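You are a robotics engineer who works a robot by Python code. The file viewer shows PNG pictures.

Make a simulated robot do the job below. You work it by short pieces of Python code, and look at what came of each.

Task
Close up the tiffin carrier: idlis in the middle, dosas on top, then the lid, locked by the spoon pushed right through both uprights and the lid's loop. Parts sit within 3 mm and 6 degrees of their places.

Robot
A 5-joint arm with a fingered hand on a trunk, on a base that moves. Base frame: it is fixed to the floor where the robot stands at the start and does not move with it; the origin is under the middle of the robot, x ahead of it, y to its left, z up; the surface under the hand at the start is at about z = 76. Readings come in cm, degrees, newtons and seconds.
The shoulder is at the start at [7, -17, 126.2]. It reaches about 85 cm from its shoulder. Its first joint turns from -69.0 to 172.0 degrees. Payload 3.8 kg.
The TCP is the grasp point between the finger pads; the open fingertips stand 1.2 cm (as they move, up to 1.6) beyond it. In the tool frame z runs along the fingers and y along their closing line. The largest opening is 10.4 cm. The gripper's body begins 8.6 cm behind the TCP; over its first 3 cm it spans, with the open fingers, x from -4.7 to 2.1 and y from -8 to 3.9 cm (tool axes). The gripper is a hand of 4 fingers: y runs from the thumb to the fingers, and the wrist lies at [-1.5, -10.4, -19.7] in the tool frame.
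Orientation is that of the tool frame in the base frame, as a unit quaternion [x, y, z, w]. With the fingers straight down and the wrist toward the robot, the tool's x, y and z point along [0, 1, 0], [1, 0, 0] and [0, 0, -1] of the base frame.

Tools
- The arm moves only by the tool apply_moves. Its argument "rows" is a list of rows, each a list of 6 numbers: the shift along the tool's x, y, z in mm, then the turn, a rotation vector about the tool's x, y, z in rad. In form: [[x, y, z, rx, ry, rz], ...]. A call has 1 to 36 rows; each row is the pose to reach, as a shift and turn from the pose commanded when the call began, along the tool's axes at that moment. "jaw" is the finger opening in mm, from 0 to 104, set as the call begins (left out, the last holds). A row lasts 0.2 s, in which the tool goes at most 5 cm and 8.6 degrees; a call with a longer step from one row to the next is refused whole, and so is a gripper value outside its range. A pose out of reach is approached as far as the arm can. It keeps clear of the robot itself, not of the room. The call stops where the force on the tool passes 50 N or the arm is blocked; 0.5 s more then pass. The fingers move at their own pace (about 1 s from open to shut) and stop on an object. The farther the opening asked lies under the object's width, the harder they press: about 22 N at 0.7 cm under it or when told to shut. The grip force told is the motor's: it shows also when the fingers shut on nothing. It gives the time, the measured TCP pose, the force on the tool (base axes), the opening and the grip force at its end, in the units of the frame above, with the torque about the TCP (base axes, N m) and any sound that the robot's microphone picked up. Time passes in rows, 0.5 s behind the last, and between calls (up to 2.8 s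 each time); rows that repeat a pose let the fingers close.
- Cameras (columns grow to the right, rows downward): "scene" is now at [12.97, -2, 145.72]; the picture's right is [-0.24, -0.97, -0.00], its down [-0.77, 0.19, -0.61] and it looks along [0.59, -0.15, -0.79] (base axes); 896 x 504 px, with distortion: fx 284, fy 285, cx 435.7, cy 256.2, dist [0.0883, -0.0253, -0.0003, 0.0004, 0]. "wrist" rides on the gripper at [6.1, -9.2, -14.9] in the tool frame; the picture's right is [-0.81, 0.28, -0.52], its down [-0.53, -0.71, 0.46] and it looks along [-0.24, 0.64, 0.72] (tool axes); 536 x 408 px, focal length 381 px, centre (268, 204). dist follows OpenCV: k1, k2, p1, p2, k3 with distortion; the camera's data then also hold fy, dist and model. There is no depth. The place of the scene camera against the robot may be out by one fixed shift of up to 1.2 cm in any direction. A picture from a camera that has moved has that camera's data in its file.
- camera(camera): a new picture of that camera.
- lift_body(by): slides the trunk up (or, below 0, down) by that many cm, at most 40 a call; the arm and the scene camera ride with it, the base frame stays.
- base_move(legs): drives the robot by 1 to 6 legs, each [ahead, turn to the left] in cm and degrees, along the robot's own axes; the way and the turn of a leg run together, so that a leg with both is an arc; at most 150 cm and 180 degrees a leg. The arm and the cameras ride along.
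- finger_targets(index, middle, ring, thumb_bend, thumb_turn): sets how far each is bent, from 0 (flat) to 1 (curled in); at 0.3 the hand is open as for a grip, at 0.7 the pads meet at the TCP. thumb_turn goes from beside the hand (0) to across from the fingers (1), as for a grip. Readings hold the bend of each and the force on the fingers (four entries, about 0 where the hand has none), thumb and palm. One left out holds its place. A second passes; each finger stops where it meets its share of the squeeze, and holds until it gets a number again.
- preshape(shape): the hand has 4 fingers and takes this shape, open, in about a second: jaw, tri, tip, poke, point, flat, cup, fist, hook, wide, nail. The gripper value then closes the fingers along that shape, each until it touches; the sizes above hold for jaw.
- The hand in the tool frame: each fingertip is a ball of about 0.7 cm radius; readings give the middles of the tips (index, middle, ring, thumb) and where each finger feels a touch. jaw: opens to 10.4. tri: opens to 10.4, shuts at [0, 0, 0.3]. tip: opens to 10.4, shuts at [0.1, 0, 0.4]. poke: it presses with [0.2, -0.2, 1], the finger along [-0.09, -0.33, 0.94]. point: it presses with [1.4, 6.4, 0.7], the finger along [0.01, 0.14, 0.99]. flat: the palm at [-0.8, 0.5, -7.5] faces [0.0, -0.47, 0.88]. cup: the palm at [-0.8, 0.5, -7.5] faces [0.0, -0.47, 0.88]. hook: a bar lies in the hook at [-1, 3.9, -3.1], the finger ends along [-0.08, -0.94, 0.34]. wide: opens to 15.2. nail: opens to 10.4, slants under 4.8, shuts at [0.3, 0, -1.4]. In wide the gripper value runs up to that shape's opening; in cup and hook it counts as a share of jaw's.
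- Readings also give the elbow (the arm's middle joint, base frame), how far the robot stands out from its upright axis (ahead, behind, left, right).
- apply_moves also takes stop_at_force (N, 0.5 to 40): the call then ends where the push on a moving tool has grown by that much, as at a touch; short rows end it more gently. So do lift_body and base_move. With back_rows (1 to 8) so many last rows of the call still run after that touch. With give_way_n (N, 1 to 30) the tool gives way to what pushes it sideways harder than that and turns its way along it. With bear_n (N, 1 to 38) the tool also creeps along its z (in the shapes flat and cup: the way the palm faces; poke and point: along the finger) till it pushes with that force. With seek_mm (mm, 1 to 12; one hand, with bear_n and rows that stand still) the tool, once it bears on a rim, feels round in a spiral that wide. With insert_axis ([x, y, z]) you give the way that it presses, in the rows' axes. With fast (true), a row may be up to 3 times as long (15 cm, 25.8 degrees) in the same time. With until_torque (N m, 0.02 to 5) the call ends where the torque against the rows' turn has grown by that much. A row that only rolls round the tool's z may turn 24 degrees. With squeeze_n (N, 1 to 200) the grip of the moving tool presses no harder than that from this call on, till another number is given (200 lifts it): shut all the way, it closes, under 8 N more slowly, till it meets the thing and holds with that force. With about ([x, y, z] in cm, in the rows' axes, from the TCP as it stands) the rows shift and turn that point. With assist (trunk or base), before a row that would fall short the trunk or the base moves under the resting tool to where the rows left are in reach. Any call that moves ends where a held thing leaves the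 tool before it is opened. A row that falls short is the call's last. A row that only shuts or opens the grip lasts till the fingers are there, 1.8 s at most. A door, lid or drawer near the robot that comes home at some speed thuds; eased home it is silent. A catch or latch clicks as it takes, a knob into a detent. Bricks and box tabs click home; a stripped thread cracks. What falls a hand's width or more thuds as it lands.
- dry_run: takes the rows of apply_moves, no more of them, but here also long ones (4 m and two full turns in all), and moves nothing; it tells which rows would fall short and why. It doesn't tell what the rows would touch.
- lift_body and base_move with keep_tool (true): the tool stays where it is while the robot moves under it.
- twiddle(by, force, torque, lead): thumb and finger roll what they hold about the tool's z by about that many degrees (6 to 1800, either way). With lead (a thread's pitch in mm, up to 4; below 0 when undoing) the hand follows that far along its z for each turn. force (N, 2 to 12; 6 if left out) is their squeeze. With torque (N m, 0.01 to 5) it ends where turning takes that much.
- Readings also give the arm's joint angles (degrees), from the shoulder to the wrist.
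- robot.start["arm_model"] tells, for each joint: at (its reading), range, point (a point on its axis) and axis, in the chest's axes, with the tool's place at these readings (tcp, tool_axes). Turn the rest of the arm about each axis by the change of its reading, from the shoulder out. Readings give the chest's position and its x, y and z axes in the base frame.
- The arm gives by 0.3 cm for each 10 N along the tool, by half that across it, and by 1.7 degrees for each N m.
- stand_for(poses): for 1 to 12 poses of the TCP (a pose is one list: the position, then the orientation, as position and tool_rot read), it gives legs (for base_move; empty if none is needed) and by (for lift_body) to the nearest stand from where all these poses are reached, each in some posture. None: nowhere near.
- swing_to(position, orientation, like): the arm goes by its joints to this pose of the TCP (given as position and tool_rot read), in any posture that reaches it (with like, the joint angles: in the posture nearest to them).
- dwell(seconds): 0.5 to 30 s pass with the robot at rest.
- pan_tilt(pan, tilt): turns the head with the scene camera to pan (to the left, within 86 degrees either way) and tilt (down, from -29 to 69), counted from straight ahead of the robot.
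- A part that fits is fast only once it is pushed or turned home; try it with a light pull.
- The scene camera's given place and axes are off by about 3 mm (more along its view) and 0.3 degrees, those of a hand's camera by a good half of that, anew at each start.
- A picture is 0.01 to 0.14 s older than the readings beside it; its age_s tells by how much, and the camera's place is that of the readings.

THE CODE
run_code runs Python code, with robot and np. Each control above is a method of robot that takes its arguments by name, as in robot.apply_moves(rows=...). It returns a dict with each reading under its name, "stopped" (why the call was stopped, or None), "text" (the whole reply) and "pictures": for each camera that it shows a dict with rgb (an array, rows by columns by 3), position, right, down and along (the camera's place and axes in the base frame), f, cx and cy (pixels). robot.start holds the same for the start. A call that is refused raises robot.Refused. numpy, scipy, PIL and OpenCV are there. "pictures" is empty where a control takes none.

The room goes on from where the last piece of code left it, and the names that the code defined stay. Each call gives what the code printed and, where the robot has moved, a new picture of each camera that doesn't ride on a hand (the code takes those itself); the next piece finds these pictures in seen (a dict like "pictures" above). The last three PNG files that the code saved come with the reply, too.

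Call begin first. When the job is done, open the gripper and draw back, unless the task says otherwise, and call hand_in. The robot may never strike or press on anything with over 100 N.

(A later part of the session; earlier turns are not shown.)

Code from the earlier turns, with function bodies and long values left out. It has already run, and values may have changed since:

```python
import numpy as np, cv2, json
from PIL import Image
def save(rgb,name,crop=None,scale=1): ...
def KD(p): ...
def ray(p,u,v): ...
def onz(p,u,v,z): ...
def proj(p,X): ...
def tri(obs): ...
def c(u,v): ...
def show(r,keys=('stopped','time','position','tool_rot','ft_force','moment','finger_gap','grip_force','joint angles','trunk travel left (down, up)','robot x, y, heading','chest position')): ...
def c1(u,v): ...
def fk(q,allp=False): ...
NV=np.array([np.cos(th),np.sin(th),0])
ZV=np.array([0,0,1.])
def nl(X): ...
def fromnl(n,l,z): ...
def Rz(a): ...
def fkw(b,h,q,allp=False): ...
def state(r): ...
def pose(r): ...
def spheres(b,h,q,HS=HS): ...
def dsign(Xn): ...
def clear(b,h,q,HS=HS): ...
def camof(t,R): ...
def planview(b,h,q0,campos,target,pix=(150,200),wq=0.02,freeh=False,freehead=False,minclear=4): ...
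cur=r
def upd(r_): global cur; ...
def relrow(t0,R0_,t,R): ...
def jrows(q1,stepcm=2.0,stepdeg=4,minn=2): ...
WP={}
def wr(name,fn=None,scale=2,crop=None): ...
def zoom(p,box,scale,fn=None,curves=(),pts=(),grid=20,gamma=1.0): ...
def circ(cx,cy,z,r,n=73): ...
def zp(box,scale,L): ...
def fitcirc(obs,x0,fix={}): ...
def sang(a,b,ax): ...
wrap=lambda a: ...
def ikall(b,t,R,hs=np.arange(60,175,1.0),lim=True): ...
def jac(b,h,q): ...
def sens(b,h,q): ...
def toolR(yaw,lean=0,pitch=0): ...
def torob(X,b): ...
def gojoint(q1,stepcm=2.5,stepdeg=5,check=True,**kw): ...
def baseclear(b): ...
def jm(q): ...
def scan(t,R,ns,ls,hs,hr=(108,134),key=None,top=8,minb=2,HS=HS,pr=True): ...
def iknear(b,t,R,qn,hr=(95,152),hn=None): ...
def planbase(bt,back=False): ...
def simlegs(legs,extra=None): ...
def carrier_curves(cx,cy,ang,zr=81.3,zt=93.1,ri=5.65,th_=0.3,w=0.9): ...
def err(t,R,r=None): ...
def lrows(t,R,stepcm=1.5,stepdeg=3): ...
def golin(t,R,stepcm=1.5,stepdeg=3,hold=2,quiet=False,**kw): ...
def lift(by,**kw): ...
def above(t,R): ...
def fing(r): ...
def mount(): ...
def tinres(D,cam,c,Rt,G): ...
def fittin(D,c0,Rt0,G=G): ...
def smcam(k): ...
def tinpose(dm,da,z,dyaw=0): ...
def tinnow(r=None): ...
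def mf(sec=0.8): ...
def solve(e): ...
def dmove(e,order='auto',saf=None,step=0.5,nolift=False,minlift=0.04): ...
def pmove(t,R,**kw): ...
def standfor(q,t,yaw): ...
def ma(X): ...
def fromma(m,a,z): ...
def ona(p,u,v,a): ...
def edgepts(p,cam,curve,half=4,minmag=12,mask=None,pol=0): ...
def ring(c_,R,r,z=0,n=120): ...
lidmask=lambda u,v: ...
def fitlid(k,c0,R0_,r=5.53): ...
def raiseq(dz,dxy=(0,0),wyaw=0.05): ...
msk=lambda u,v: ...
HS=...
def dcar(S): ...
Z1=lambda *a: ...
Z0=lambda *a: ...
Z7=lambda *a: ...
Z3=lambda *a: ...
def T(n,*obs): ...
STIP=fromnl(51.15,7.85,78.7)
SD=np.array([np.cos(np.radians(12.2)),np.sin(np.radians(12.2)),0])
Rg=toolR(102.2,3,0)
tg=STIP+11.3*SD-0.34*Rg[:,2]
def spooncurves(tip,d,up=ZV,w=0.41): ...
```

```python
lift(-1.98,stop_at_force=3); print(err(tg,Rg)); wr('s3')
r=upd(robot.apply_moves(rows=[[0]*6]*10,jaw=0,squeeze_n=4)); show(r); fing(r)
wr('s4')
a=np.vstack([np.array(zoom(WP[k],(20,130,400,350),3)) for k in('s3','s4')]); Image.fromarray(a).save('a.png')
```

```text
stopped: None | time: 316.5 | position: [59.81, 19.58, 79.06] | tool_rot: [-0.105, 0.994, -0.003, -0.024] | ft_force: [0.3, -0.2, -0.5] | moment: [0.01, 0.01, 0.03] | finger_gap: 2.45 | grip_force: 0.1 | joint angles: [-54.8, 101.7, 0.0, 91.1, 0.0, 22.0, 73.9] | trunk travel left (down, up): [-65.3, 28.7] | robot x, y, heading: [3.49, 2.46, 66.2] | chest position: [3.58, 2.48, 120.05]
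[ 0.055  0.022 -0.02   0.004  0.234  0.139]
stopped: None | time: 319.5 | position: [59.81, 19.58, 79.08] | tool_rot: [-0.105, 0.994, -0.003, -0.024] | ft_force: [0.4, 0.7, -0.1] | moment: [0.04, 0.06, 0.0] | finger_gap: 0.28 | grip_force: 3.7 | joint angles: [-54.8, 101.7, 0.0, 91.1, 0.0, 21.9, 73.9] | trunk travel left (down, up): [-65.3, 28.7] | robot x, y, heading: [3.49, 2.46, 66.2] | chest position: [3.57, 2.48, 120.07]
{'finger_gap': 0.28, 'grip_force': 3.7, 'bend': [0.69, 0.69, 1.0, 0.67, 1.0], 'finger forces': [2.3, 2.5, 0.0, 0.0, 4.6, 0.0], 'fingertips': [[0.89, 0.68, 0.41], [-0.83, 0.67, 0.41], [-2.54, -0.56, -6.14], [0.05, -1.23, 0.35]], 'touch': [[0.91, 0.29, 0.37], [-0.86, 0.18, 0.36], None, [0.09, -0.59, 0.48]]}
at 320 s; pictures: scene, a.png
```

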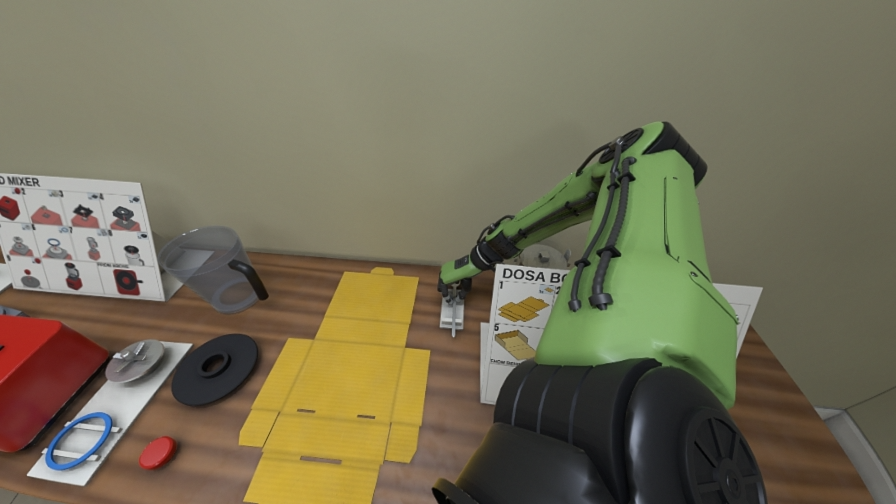

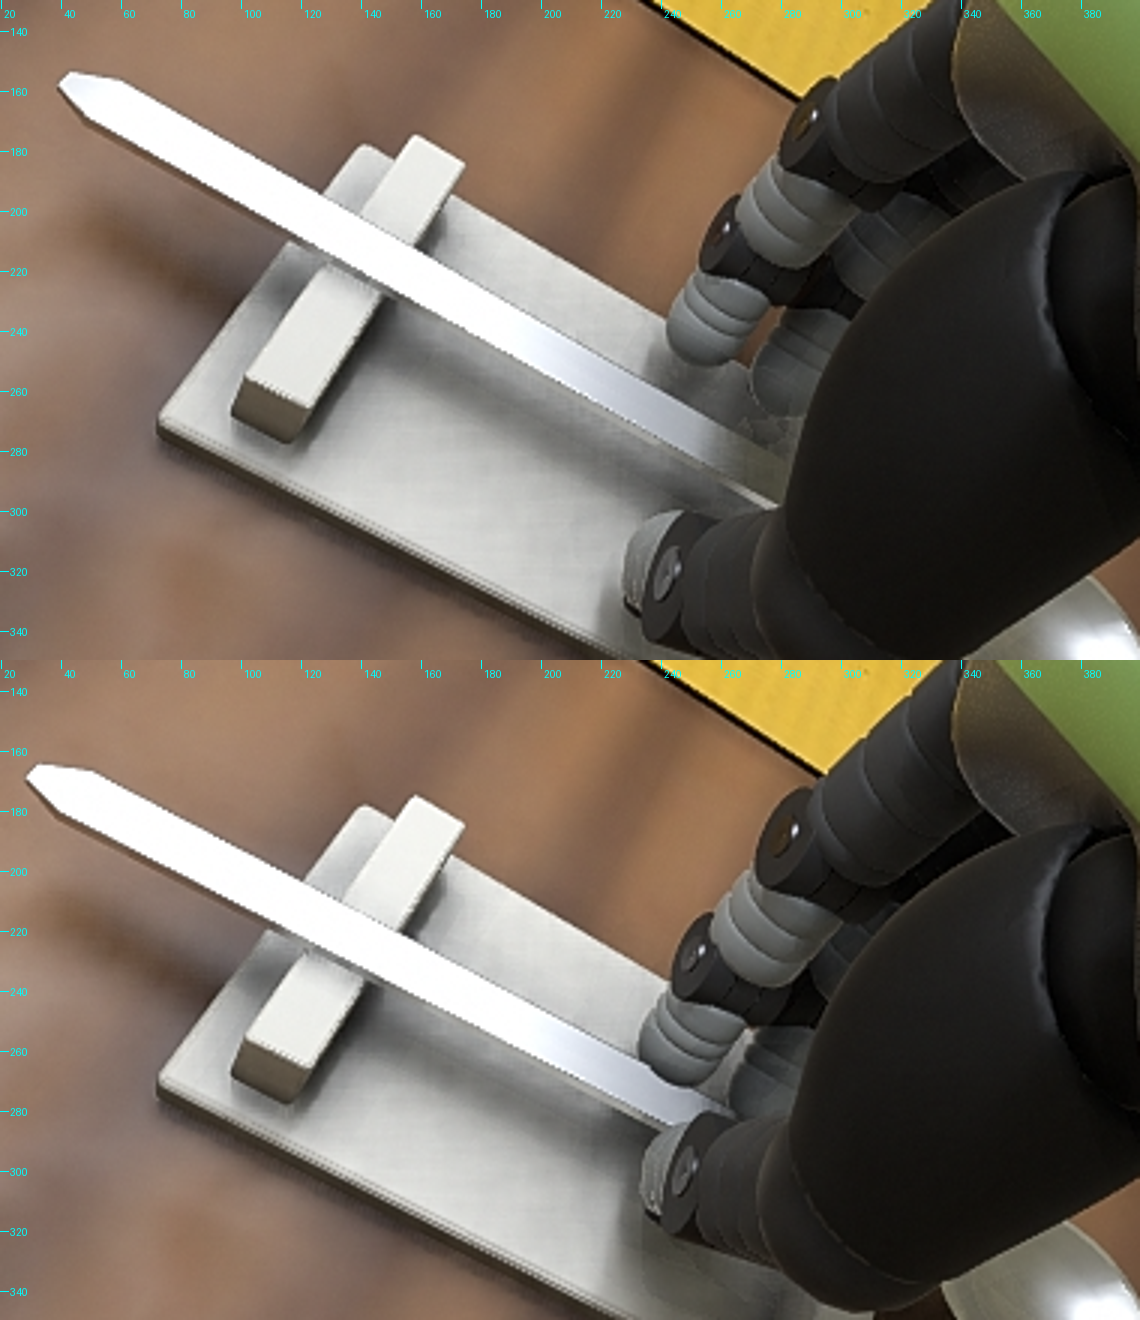

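```python
def tippx(p,box=(0,120,90,220),thr=225):
    a=np.asarray(p['rgb']).astype(float).min(2)[box[1]:box[3],box[0]:box[2]]
    a=cv2.resize(a,None,fx=8,fy=8,interpolation=cv2.INTER_CUBIC); ys,xs=np.nonzero(a>thr)
    if len(xs)==0: return None
    s_=xs*0.89+ys*0.45; m=s_<s_.min()+12
    return np.array([box[0]+(xs[m].mean()+.5)/8-.5,box[1]+(ys[m].mean()+.5)/8-.5])
r=upd(robot.apply_moves(rows=[[0]*6]*5,jaw=0,squeeze_n=10)); show(r); fing(r)
wr('s5');print(tippx(WP['s3']),tippx(WP['s4']),tippx(WP['s5']))
lift(1.0); wr('s6'); print(cur['time'],tippx(WP['s6'])); fing(cur)
for i in range(3):
    f_=mf(3); wr('s7'); print(cur['time'],tippx(WP['s7']),f_,cur['touch'])
a=np.vstack([np.array(zoom(WP[k],(0,130,400,408),2.5)) for k in('s5','s7')]); Image.fromarray(a).save('a.png')
```

```text
stopped: None | time: 320.6 | position: [59.8, 19.57, 79.09] | tool_rot: [-0.105, 0.994, -0.003, -0.024] | ft_force: [-0.1, -0.3, 0.5] | moment: [-0.02, 0.0, 0.01] | finger_gap: 0.26 | grip_force: 9.5 | joint angles: [-54.8, 101.7, 0.0, 91.1, 0.0, 22.0, 73.9] | trunk travel left (down, up): [-65.3, 28.7] | robot x, y, heading: [3.49, 2.46, 66.2] | chest position: [3.57, 2.48, 120.07]
{'finger_gap': 0.26, 'grip_force': 9.5, 'bend': [0.7, 0.7, 1.0, 0.67, 1.0], 'finger forces': [4.8, 4.9, 0.1, 0.0, 9.7, 0.1], 'fingertips': [[0.9, 0.68, 0.47], [-0.87, 0.71, 0.42], [-2.46, -0.37, -6.51], [0.11, -1.22, 0.25]], 'touch': [[0.88, 0.15, 0.4], [-1.0, 0.27, 0.33], None, [0.14, -0.56, 0.37]]}
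[ 40.952 156.768] [ 30.253 167.557] [ 31.391 166.805]
stopped: None | time: 321.5 | position: [59.75, 19.49, 79.95] | tool_rot: [-0.104, 0.994, -0.003, -0.024] | ft_force: [-0.3, -0.6, -0.6] | moment: [0.02, -0.01, 0.02] | finger_gap: 0.07 | grip_force: 10.1 | joint angles: [-54.9, 101.7, 0.0, 91.2, 0.0, 21.8, 73.8] | trunk travel left (down, up): [-66.3, 27.7] | robot x, y, heading: [3.49, 2.46, 66.2] | chest position: [3.48, 2.59, 121.07]
321.5 [ 37.904 174.121]
{'finger_gap': 0.07, 'grip_force': 10.1, 'bend': [0.71, 0.71, 1.0, 0.69, 1.0], 'finger forces': [2.2, 2.9, 0.0, 0.1, 6.6, 0.0], 'fingertips': [[0.79, 0.36, 0.26], [-0.94, 0.36, 0.26], [-2.46, -0.37, -6.51], [0.02, -0.61, 0.21]], 'touch': [[0.73, -0.11, 0.53], [-0.93, -0.08, 0.45], None, [-0.27, -0.48, 0.8]]}
324.5 [ 39.859 173.15 ] [-0.11  0.02 -0.17] [[0.64, -0.1, 0.59], [-0.96, -0.16, 0.63], None, [-0.2, -0.67, 0.87]]
Traceback (most recent call last):
  File "code75", line 12, in <module>
    f_=mf(3); wr('s7'); print(cur['time'],tippx(WP['s7']),f_,cur['touch'])
                                                             ~~~^^^^^^^^^
KeyError: 'touch'
at 327 s; pictures: scene
```

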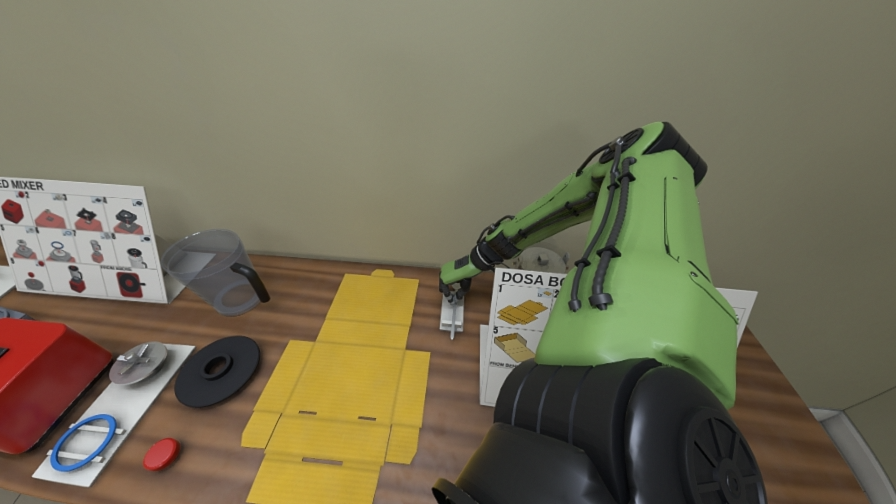

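```python
print(cur['text'])
wr('s8')
a=np.vstack([np.array(zoom(WP[k],(0,130,400,408),2.3)) for k in('s6','s8')]); Image.fromarray(a).save('a.png')
```

```text
time: 327.5
position: [59.76, 19.52, 79.98]
tool_rot: [-0.105, 0.994, -0.003, -0.024]
ft_force: [0.2, -0.1, 0.3]
mean force: [-0.03, 0.11, -0.15]
moment: [-0.01, 0.02, 0.0]
finger_gap: 0.02
grip_force: 9.7
shape: tri
bend: [0.71, 0.72, 1.0, 0.71, 1.0]
finger forces: [0.1, 0.1, 0.0, 0.0, 0.1, 0.1]
fingertips: [[0.93, 0.18, 0.37], [-0.87, 0.1, 0.28], [-2.48, -0.38, -6.59], [0.13, -0.42, 0.22]]
joint angles: [-54.9, 101.7, 0.0, 91.2, 0.0, 21.8, 73.8]
elbow: [55.29, -4.61, 122.55]
trunk travel left (down, up): [-66.3, 27.7]
robot x, y, heading: [3.49, 2.46, 66.2]
stands out: [43.8, 27.2, 30.9, 58.6]
chest position: [3.46, 2.59, 121.07]
chest axes: [[0.4045, 0.9145, 0.0], [-0.9145, 0.4045, 0.0003], [0.0003, -0.0001, 1.0]]
head pan, tilt: [-48.0, 45.0]
at 327 s; pictures: a.png
```

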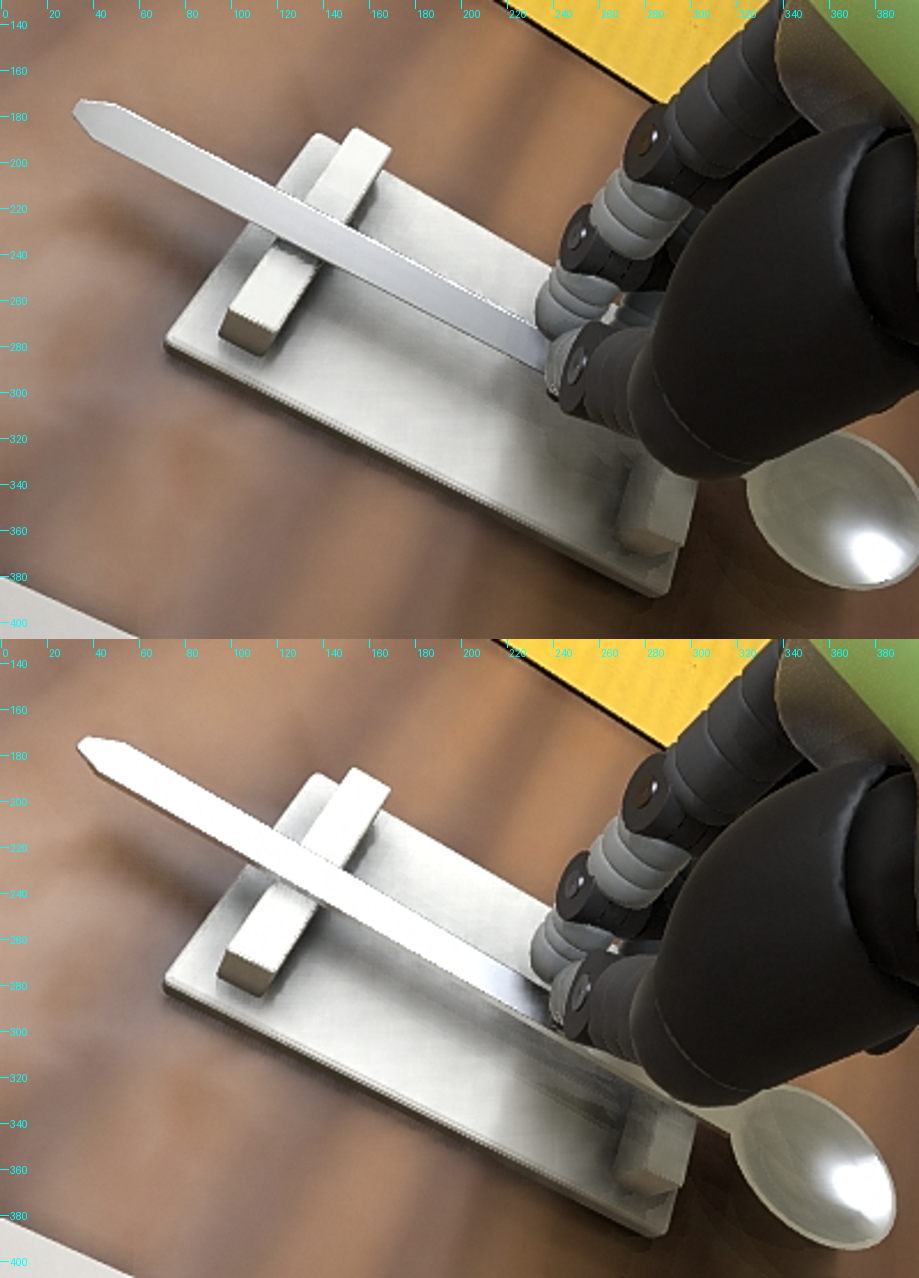

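```python
def touches(n=5):
    A=[]
    for i in range(n):
        r=upd(robot.dwell(seconds=.5)); T_=r.get('touch') or [None]*4
        A.append([x if x is not None else [np.nan]*3 for x in T_])
    import warnings
    with warnings.catch_warnings():
        warnings.simplefilter('ignore'); return np.nanmean(np.array(A,float),0)
r=upd(robot.apply_moves(rows=[[0]*6]*4,jaw=0,squeeze_n=3)); fing(r)
for i in range(4):
    r=upd(robot.lift_body(by=-0.15)); print(r['position'],r['trunk travel left (down, up)'],r['finger forces'],r.get('touch'))
    if r.get('touch'): break
print(touches(6),mf(),cur['position'],cur['chest position'],cur['finger forces'],cur['fingertips'])
wr('s9','a.png')
```

```text
{'finger_gap': 0.02, 'grip_force': 6.7, 'bend': [0.71, 0.72, 1.0, 0.71, 1.0], 'finger forces': [0.0, 0.1, 0.0, 0.0, 0.0, 0.0], 'fingertips': [[0.87, 0.26, 0.22], [-0.87, 0.1, 0.28], [-2.48, -0.38, -6.59], [0.08, -0.46, 0.18]]}
[59.74, 19.55, 79.93] [-66.2, 27.8] [0.1, 0.1, 0.0, 0.0, 0.1, 0.1] None
[59.6, 19.34, 79.79] [-66.1, 27.9] [0.0, 0.1, 0.0, 0.0, 0.0, 0.0] None
[59.56, 19.37, 79.74] [-65.9, 28.1] [0.0, 0.0, 0.0, 0.0, 12.2, 0.0] [None, None, None, [0.33, -0.61, 0.83]]
[[   nan    nan    nan]
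 [   nan    nan    nan]
 [   nan    nan    nan]
 [ 0.297 -0.582  0.91 ]] [ 0.57 -1.16  8.73] [59.55, 19.38, 79.77] [3.53, 2.47, 120.71] [0.0, 0.1, 0.0, 0.0, 12.5, 0.0] [[0.79, 0.26, 0.44], [-0.82, 0.24, 0.3], [-2.47, -0.65, -6.12], [0.08, -0.46, 0.18]]
at 334 s; pictures: scene, a.png
```

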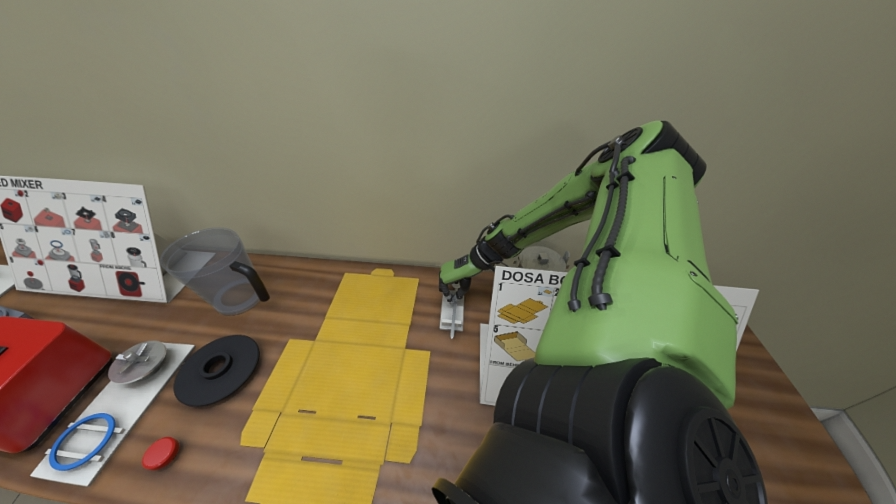

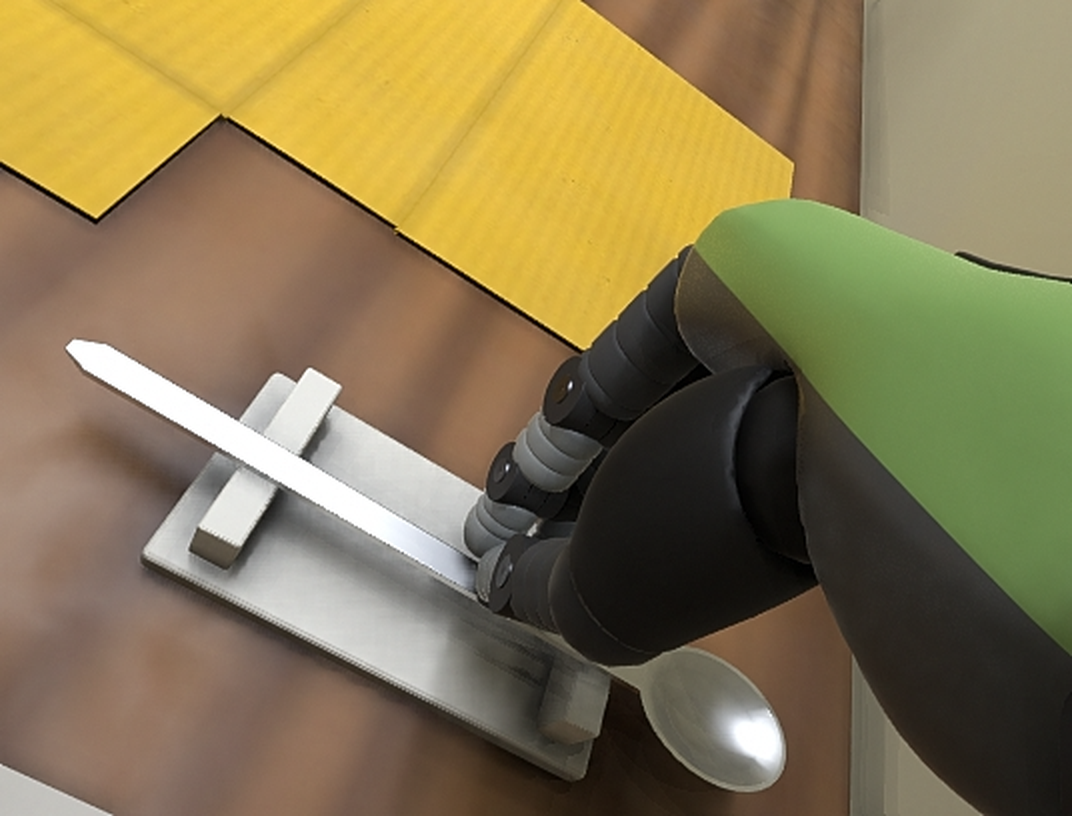

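```python
lift(1.2)
r=upd(robot.apply_moves(rows=[[0]*6]*4,jaw=24,squeeze_n=200)); wr('s10')
def spoon_on_plane(k,z=78.85):
    cm=smcam(k); tp_=onz(cm,*tippx(WP[k],(0,120,110,260)),z)
    d=SD.copy();c0=tp_.copy()
    for half in (6,2.5):
        sv=np.cross(ZV,d);Pn=[]
        for sg in(1,-1):
            E_=edgepts(WP[k],cm,np.array([c0+s_*d+sg*.41*sv for s_ in np.r_[np.linspace(.9,3,14),np.linspace(6,8,10)]]),half,minmag=10)
            X=np.array([onz(cm,u,v,z) for u,v in E_])-c0; Pn.append(np.polyfit(X@d,X@sv,1))
        m=np.mean(Pn,0); c0=c0+m[1]*sv; d=Rz(np.degrees(m[0]))@d
    print(k,'tip',nl(c0),'dir',np.degrees(np.arctan2(d[1],d[0])),'w',Pn[0]-Pn[1]); return c0,d
for k in ('s2','s3','s4','s8','s10'): c0,d0_=spoon_on_plane(k)
zoom(WP['s10'],(0,120,400,408),3,'a.png',curves=spooncurves(c0-[0,0,.15],d0_),gamma=1.2)
```

```text
stopped: None | time: 335.1 | position: [59.64, 19.44, 80.77] | tool_rot: [-0.105, 0.994, -0.005, -0.023] | ft_force: [-0.2, 0.6, -0.5] | moment: [-0.01, 0.02, 0.0] | finger_gap: 0.02 | grip_force: 3.2 | joint angles: [-54.9, 101.7, 0.0, 91.2, 0.0, 21.7, 73.8] | trunk travel left (down, up): [-67.1, 26.9] | robot x, y, heading: [3.49, 2.46, 66.2] | chest position: [3.48, 2.64, 121.96]
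s2 tip [51.284  7.744 78.85 ] dir 11.667768269621995 w [-0.005  0.789]
s3 tip [51.218  7.958 78.85 ] dir 11.501813970291426 w [-0.006  0.794]
s4 tip [51.238  7.284 78.85 ] dir 13.479165248415606 w [-0.006  0.792]
s8 tip [51.278  7.486 78.85 ] dir 10.36537372848121 w [-0.006  0.797]
s10 tip [51.146  7.388 78.85 ] dir 10.259885924483521 w [-0.006  0.789]
at 337 s; pictures: scene, a.png
```

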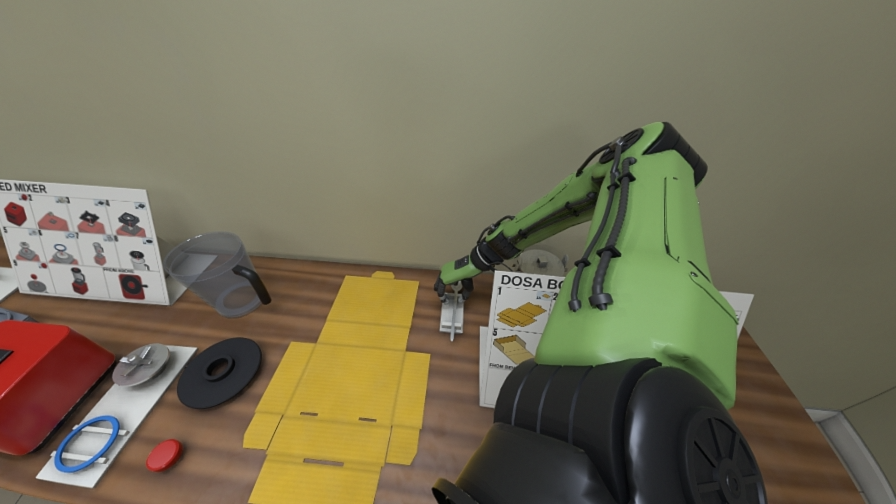

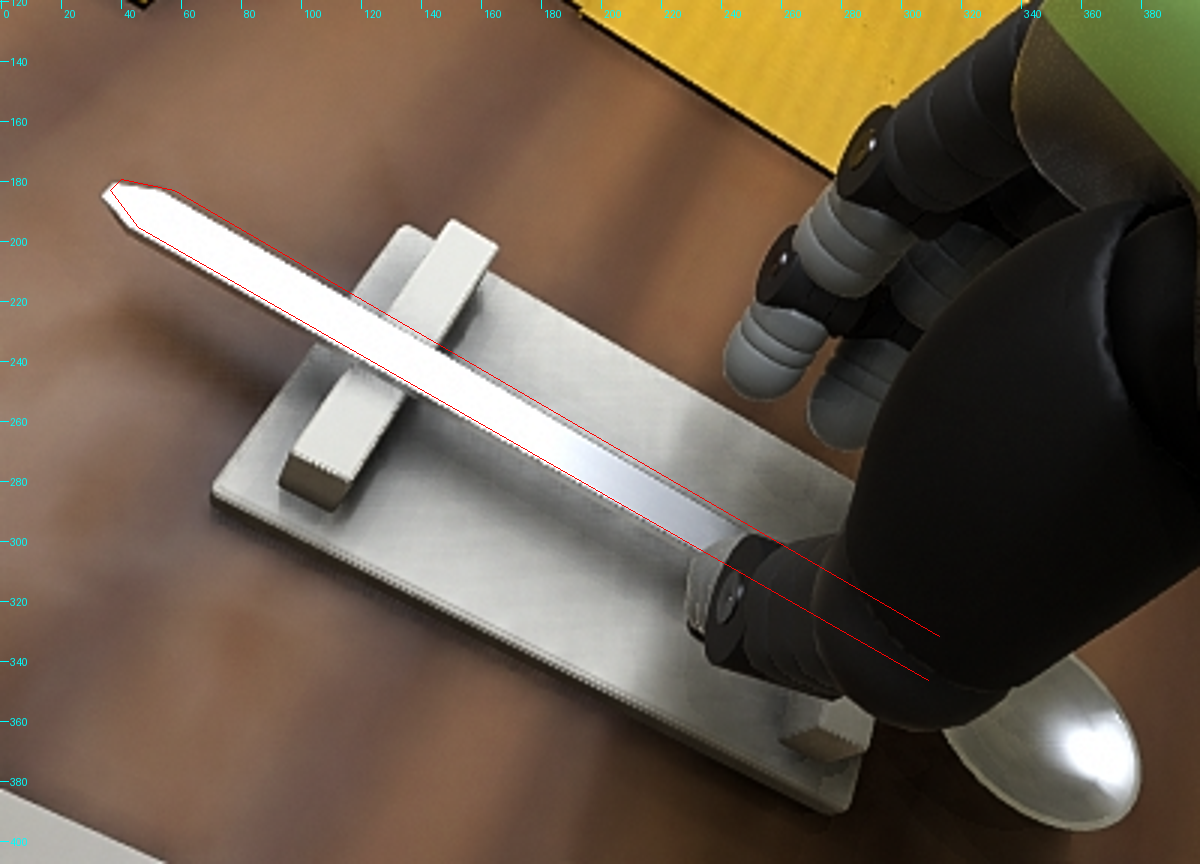

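```python
STIP=fromnl(51.2,7.43,78.72); SD=np.array([np.cos(np.radians(10.3)),np.sin(np.radians(10.3)),0])
Rg=toolR(100.0,2.5,-2); tg=STIP+11.0*SD-0.26*Rg[:,2]+0.12*Rg[:,1]; print(nl(tg))
pmove(tg+[0,0,1.8],Rg); print(err(tg+[0,0,1.8],Rg),clear(*state(cur),HS))
b,h,q=state(cur); print(dcar(spheres(b,h-1.8,q,HS)),clear(b,h-1.8,q,HS))
lift(-1.8+err(tg+[0,0,1.8],Rg)[2]*0.6,stop_at_force=2.5); print(err(tg,Rg)); wr('t0')
r=upd(robot.apply_moves(rows=[[0]*6]*10,jaw=0,squeeze_n=3)); show(r); fing(r)
print(touches(5)); wr('t1'); fing(cur)
a=np.vstack([np.array(zoom(WP[k],(0,130,400,408),2.3)) for k in('t0','t1')]); Image.fromarray(a).save('a.png')
```

```text
[62.213  7.464 78.984]
[-0.105  0.005  0.044 -0.166 -0.1   -0.025] {'sign': np.float64(3.637635415573998), 'wall': np.float64(7.885035642779627), 'table': np.float64(3.5739417622447833)}
1.8866846597276545 {'sign': np.float64(2.8304986589763077), 'wall': np.float64(7.885035642779627), 'table': np.float64(1.773941762244786)}
stopped: None | time: 340.9 | position: [59.82, 18.85, 78.97] | tool_rot: [-0.087, 0.996, 0.017, -0.024] | ft_force: [0.2, 0.6, -0.3] | moment: [0.01, -0.03, -0.01] | finger_gap: 2.4 | grip_force: 0.1 | joint angles: [-53.6, 97.9, 0.0, 91.0, 0.0, 21.6, 72.4] | trunk travel left (down, up): [-65.8, 28.2] | robot x, y, heading: [3.49, 2.46, 66.2] | chest position: [3.49, 2.57, 120.42]
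[-0.075  0.035  0.014 -0.166 -0.1   -0.025]
stopped: None | time: 343.7 | position: [59.82, 18.87, 79.0] | tool_rot: [-0.087, 0.996, 0.017, -0.024] | ft_force: [-0.1, 0.5, 1.2] | moment: [-0.03, -0.05, 0.0] | finger_gap: 0.24 | grip_force: 3.2 | joint angles: [-53.5, 97.9, 0.0, 91.0, 0.0, 21.6, 72.4] | trunk travel left (down, up): [-65.8, 28.2] | robot x, y, heading: [3.49, 2.46, 66.2] | chest position: [3.49, 2.57, 120.44]
{'finger_gap': 0.24, 'grip_force': 3.2, 'bend': [0.69, 0.69, 0.98, 0.68, 1.0], 'finger forces': [2.6, 1.4, 0.0, 0.1, 3.8, 0.1], 'fingertips': [[0.93, 0.66, 0.54], [-0.92, 0.92, 0.38], [-2.54, -0.55, -5.95], [0.03, -1.14, 0.28]], 'touch': [[0.88, 0.07, 0.39], [-1.02, 0.3, 0.43], None, [0.02, -0.6, 0.39]]}
[[ 0.88   0.078  0.406]
 [-0.958  0.32   0.412]
 [   nan    nan    nan]
 [ 0.002 -0.624  0.404]]
{'finger_gap': 0.24, 'grip_force': 2.7, 'bend': [0.69, 0.69, 0.98, 0.68, 1.0], 'finger forces': [2.7, 1.4, 0.0, 0.0, 3.8, 0.0], 'fingertips': [[0.93, 0.66, 0.54], [-0.92, 0.92, 0.38], [-2.54, -0.55, -5.95], [0.03, -1.14, 0.28]], 'touch': [[0.86, 0.11, 0.39], [-1.0, 0.35, 0.41], None, [-0.02, -0.61, 0.42]]}
at 346 s; pictures: scene, a.png
```

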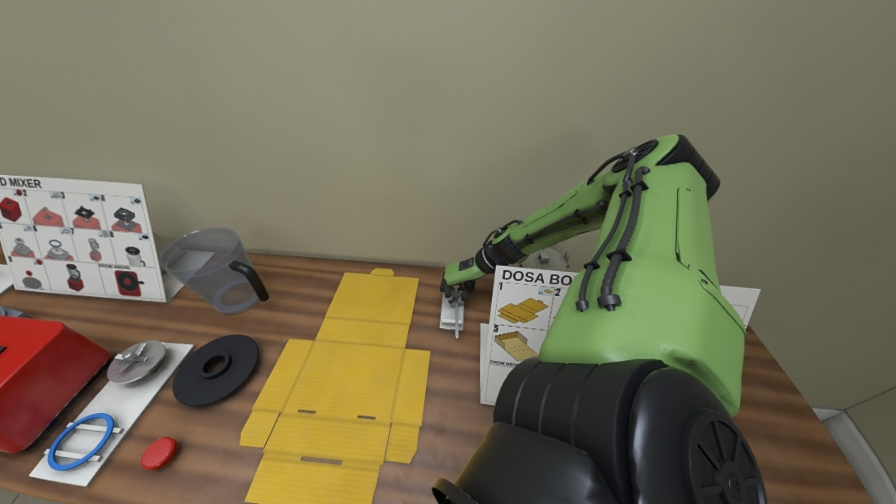

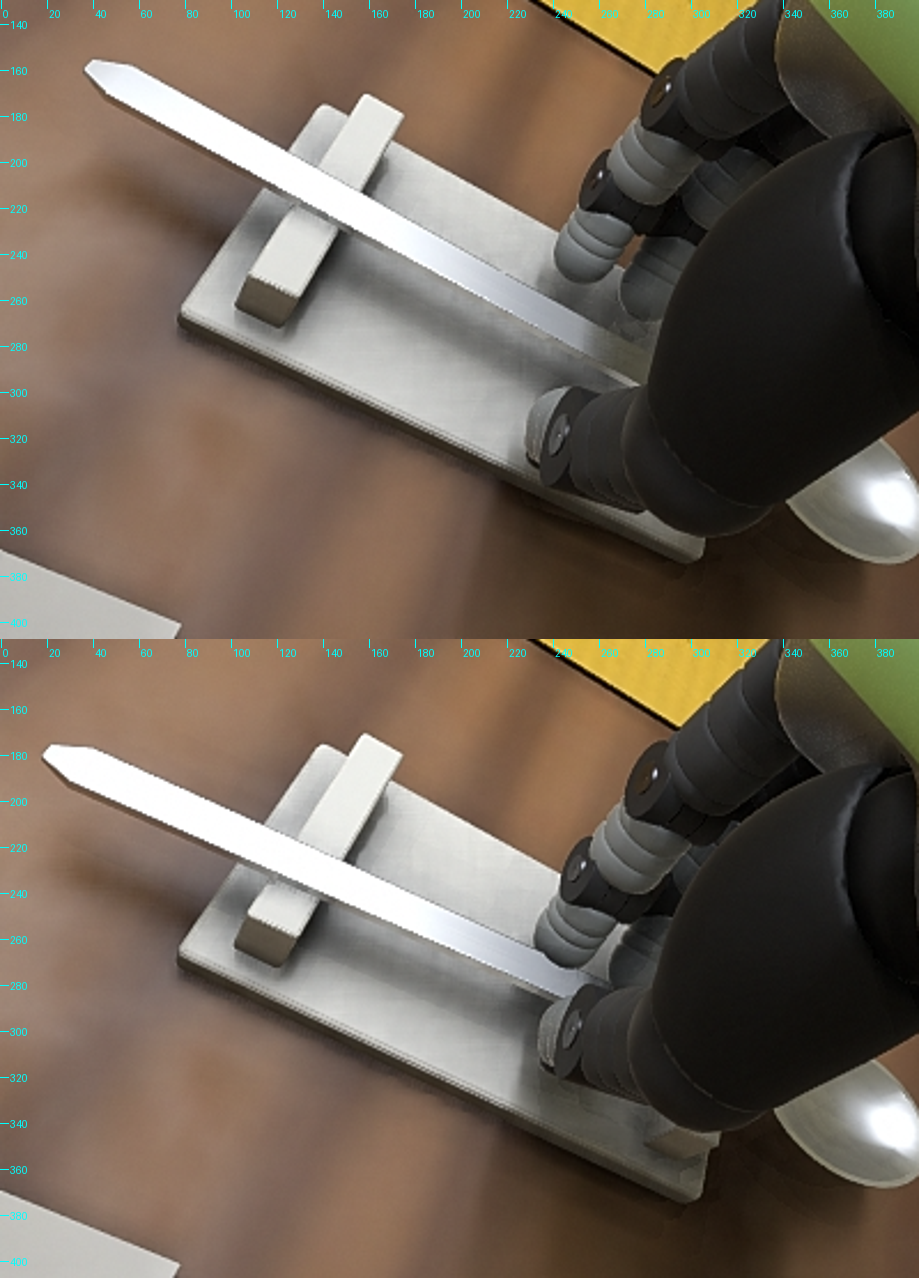

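```python
lift(0.6); wr('t2'); print(cur['time'],tippx(WP['t1']),tippx(WP['t2'])); fing(cur)
for i in range(3):
    f_=mf(2); wr('t3'); print(cur['time'],tippx(WP['t3']),f_,cur.get('touch'),cur['finger forces'])
a=np.vstack([np.array(zoom(WP[k],(0,130,400,408),2.3)) for k in('t2','t3')]); Image.fromarray(a).save('a.png')
```

```text
stopped: None | time: 346.9 | position: [59.94, 18.95, 79.64] | tool_rot: [-0.087, 0.996, 0.017, -0.024] | ft_force: [0.1, 0.7, -0.8] | moment: [-0.03, -0.02, -0.03] | finger_gap: 0.26 | grip_force: 3.1 | joint angles: [-53.6, 97.9, 0.0, 91.0, 0.0, 21.7, 72.4] | trunk travel left (down, up): [-66.4, 27.6] | robot x, y, heading: [3.49, 2.46, 66.2] | chest position: [3.56, 2.54, 121.06]
346.9 [ 20.206 178.844] [ 19.416 166.982]
{'finger_gap': 0.26, 'grip_force': 3.1, 'bend': [0.69, 0.68, 0.99, 0.67, 1.0], 'finger forces': [2.2, 1.4, 0.0, 0.0, 3.8, 0.1], 'fingertips': [[0.89, 0.73, 0.48], [-0.92, 0.92, 0.38], [-2.43, -0.62, -6.12], [-0.13, -1.21, 0.34]], 'touch': [[0.78, 0.15, 0.34], [-0.99, 0.32, 0.55], None, [-0.01, -0.52, 0.42]]}
348.9 [ 18.224 170.613] [ 0.03  0.06 -0.13] [[0.84, 0.1, 0.53], [-0.95, 0.28, 0.62], None, [-0.03, -0.61, 0.38]] [2.0, 1.6, 0.0, 0.1, 3.7, 0.1]
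350.9 [ 18.647 170.425] [ 0.01 -0.1  -0.16] [[0.84, 0.1, 0.52], [-0.95, 0.2, 0.55], None, [0.09, -0.56, 0.38]] [2.2, 1.4, 0.0, 0.0, 3.7, 0.0]
352.9 [ 26.488 181.946] [-0.16 -0.18  0.27] [[0.65, 0.04, 0.9], [-0.94, 0.33, 0.9], None, [0.12, -0.27, 0.64]] [0.9, 0.8, 0.1, 0.0, 1.1, 0.0]
at 353 s; pictures: scene, a.png
```

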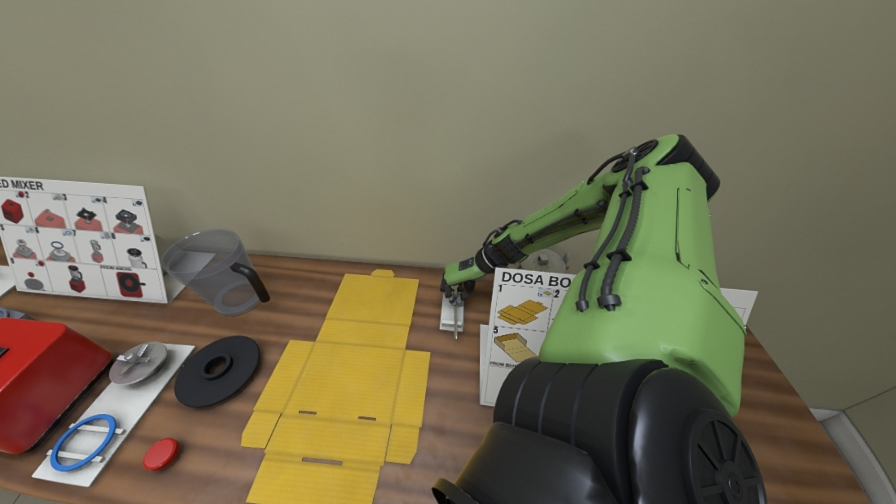

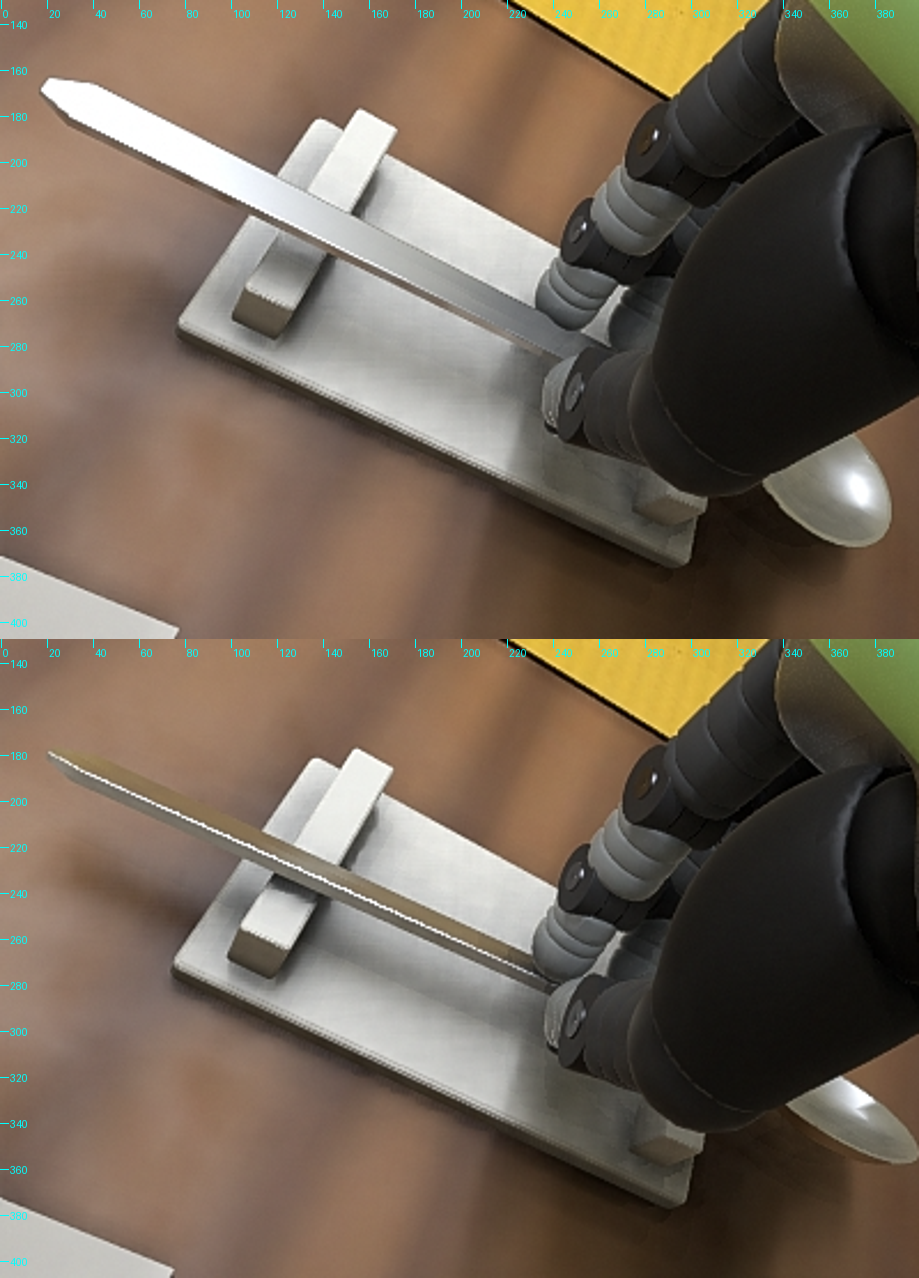

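```python
r=upd(robot.apply_moves(rows=[[0]*6]*5,jaw=26,squeeze_n=200)); fing(r)
lift(3); wr('t4','a.png')
c0,d0_=spoon_on_plane('t4')
```

```text
{'finger_gap': 2.7, 'grip_force': 0.1, 'bend': [0.6, 0.6, 0.95, 0.59, 1.0], 'finger forces': [0.0, 0.0, 0.0, 0.0, 0.0, 0.0], 'fingertips': [[0.91, 2.0, 0.34], [-0.87, 1.99, 0.46], [-2.5, -0.71, -5.48], [0.03, -2.09, 0.28]]}
stopped: None | time: 355.9 | position: [59.74, 18.83, 82.55] | tool_rot: [-0.087, 0.996, 0.018, -0.024] | ft_force: [-0.3, -0.1, 0.0] | moment: [-0.01, 0.02, 0.0] | finger_gap: 2.7 | grip_force: 0.1 | joint angles: [-53.6, 97.9, 0.0, 91.1, 0.0, 21.6, 72.3] | trunk travel left (down, up): [-69.4, 24.6] | robot x, y, heading: [3.49, 2.46, 66.2] | chest position: [3.58, 2.61, 124.09]
t4 tip [51.119  6.51  78.85 ] dir 11.594620037386495 w [-0.118  1.009]
at 356 s; pictures: scene, a.png
```

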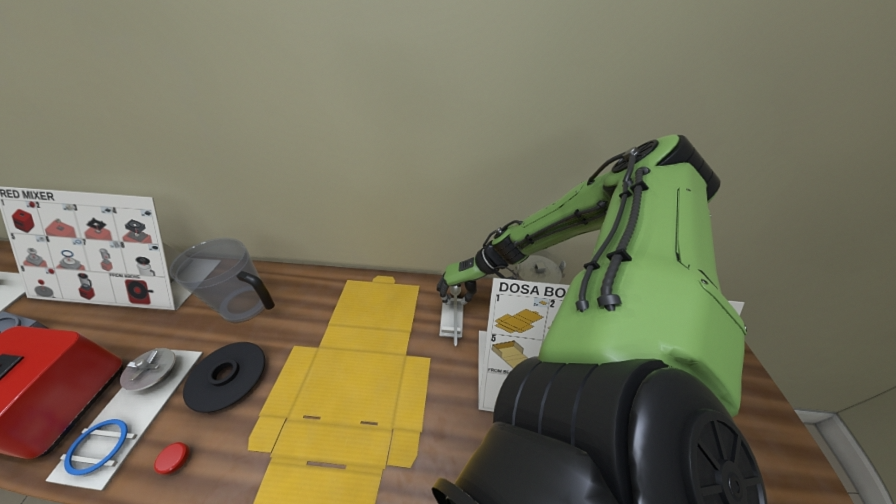

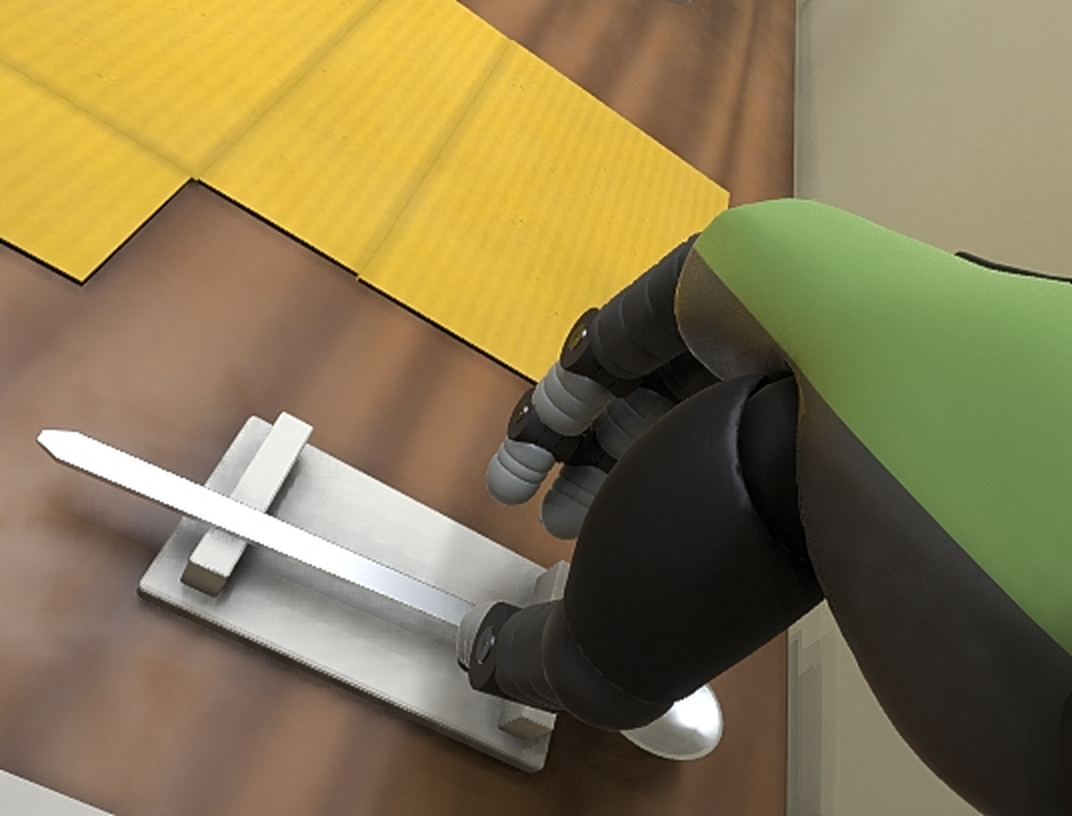

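```python
SD=np.array([np.cos(np.radians(16.5)),np.sin(np.radians(16.5)),0])
c0,d0_=spoon_on_plane('t4')
r=upd(robot.preshape(shape='nail'))
ims=[]
for j in (24,8,0):
    r=upd(robot.apply_moves(rows=[[0]*6]*7,jaw=j,squeeze_n=5)); fing(r); p=wr('n%d'%j)
    ims.append(np.array(zoom(p,(215,190,335,370),4,gamma=.8)))
Image.fromarray(np.hstack(ims)).save('a.png')
```

```text
t4 tip [51.115  6.403 78.85 ] dir 14.882084146366768 w [-0.007  0.796]
{'finger_gap': 2.37, 'grip_force': 0.1, 'bend': [0.71, 0.93, 0.95, 0.5, 1.0], 'finger forces': [0.0, 0.1, 0.0, 0.0, 0.0, 0.1], 'fingertips': [[0.3, 1.98, -1.41], [-0.85, -0.4, -4.74], [-2.5, -0.71, -5.48], [0.21, -1.94, -1.56]]}
{'finger_gap': 0.9, 'grip_force': 0.1, 'bend': [0.74, 0.93, 0.95, 0.5, 1.0], 'finger forces': [0.0, 0.1, 0.0, 0.0, 0.1, 0.0], 'fingertips': [[0.33, 1.14, -1.33], [-0.85, -0.4, -4.74], [-2.5, -0.71, -5.48], [0.24, -1.17, -1.51]]}
{'finger_gap': 0.0, 'grip_force': 5.7, 'bend': [0.76, 1.0, 1.0, 0.5, 1.0], 'finger forces': [0.1, 0.0, 0.0, 0.0, 0.1, 0.1], 'fingertips': [[0.36, 0.41, -1.39], [-0.78, -0.33, -5.72], [-2.53, -0.42, -6.35], [0.2, -0.69, -1.51]]}
at 365 s; pictures: scene, a.png
```

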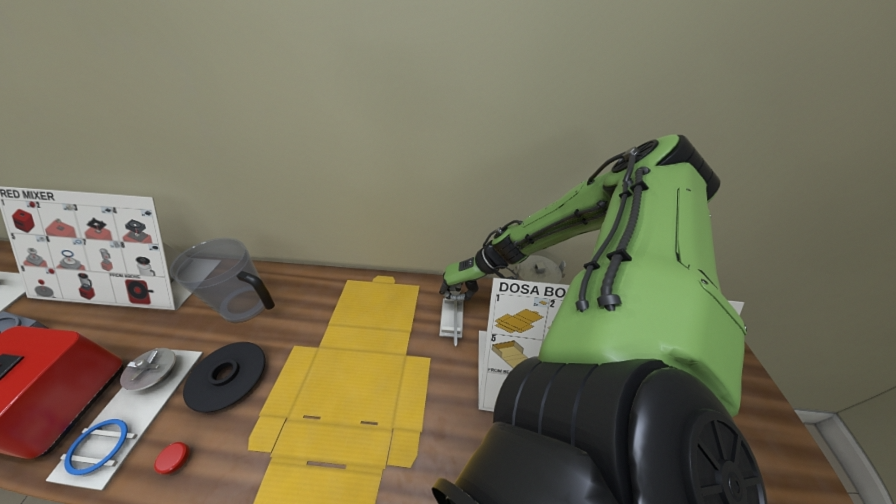

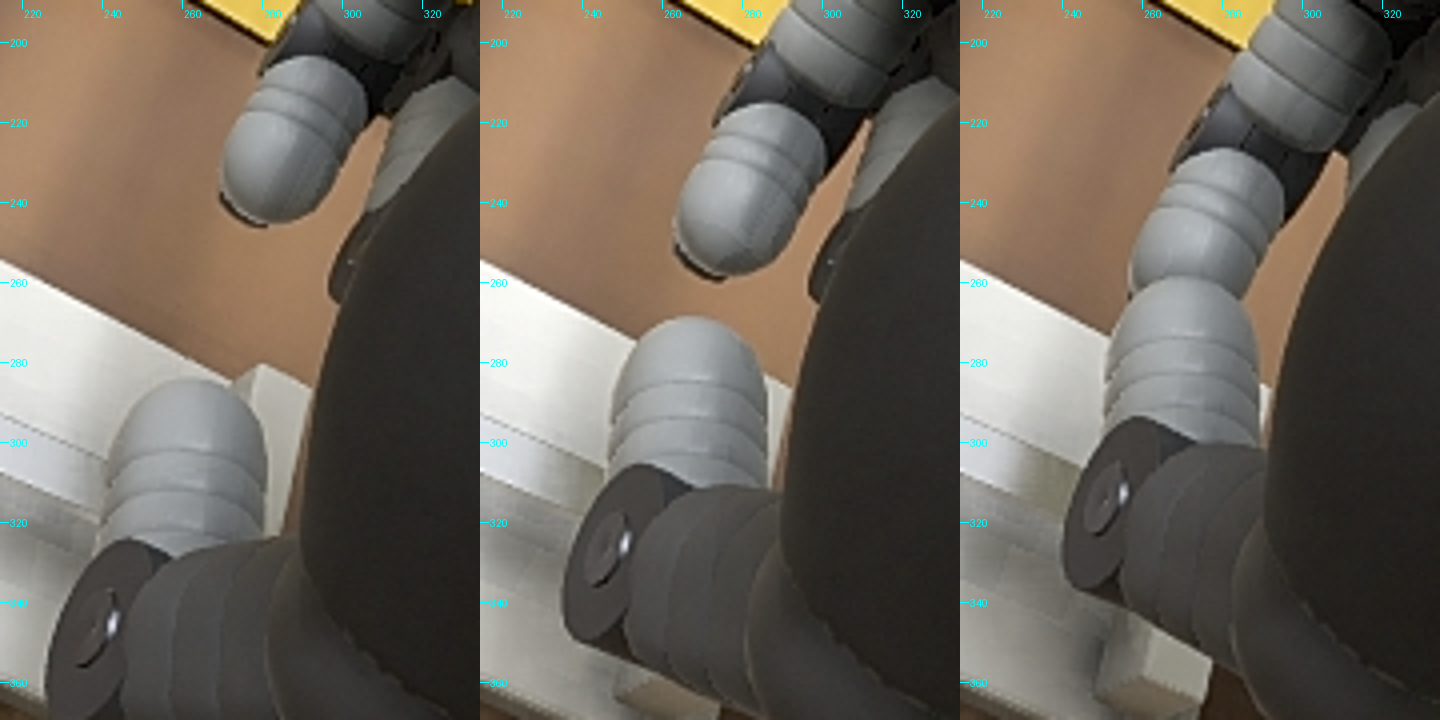

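```python
r=upd(robot.apply_moves(rows=[[0]*6]*6,jaw=18,squeeze_n=200)); fing(r)
STIP=c0-[0,0,.12];SD=d0_
sB=(65.22-nl(STIP)[0])/(SD@NV);print(sB)
Rg=toolR(14.9+90+2.0,0,0); tg=STIP+sB*SD-0.28*Rg[:,0]; tg[2]=79.3; print(nl(tg))
b,h,q=state(cur);x=iknear(b,tg-[0,0,1.5],Rg,q);print(x,clear(b,*x,HS),dcar(spheres(b,*x,HS)))
pmove(tg+[0,0,1.5],Rg); print(err(tg+[0,0,1.5],Rg))
lift(-1.7,stop_at_force=2); wr('n1'); print(err(tg,Rg))
zoom(WP['n1'],(130,150,430,408),3.5,'a.png',gamma=.9)
```

```text
{'finger_gap': 1.88, 'grip_force': 0.1, 'bend': [0.72, 0.93, 0.95, 0.5, 1.0], 'finger forces': [0.0, 0.1, 0.1, 0.0, 0.1, 0.0], 'fingertips': [[0.41, 1.66, -1.43], [-0.8, -0.34, -4.69], [-2.54, -0.67, -5.64], [0.29, -1.71, -1.58]]}
14.14309754347228
[65.498  7.464 79.3  ]
(np.float64(117.2394856477603), array([-54.397, 103.473,  84.411,  29.404,  70.199])) {'sign': np.float64(4.247656442182409), 'wall': np.float64(4.390073868021034), 'table': np.float64(0.607894354438909)} 1.4939875583065998
[-0.026 -0.144 -0.11  -0.017  0.113 -0.122]
stopped: None | time: 371.4 | position: [63.05, 19.53, 79.05] | tool_rot: [-0.147, 0.989, 0.0, 0.002] | ft_force: [-0.5, -0.3, 0.4] | moment: [0.03, -0.01, 0.04] | finger_gap: 1.89 | grip_force: 0.1 | joint angles: [-54.4, 103.6, 0.0, 84.8, 0.0, 28.9, 70.2] | trunk travel left (down, up): [-63.8, 30.2] | robot x, y, heading: [3.49, 2.46, 66.2] | chest position: [3.63, 2.61, 118.66]
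[-0.076 -0.034  0.25  -0.034  0.227 -0.009]
at 371 s; pictures: scene, a.png
```

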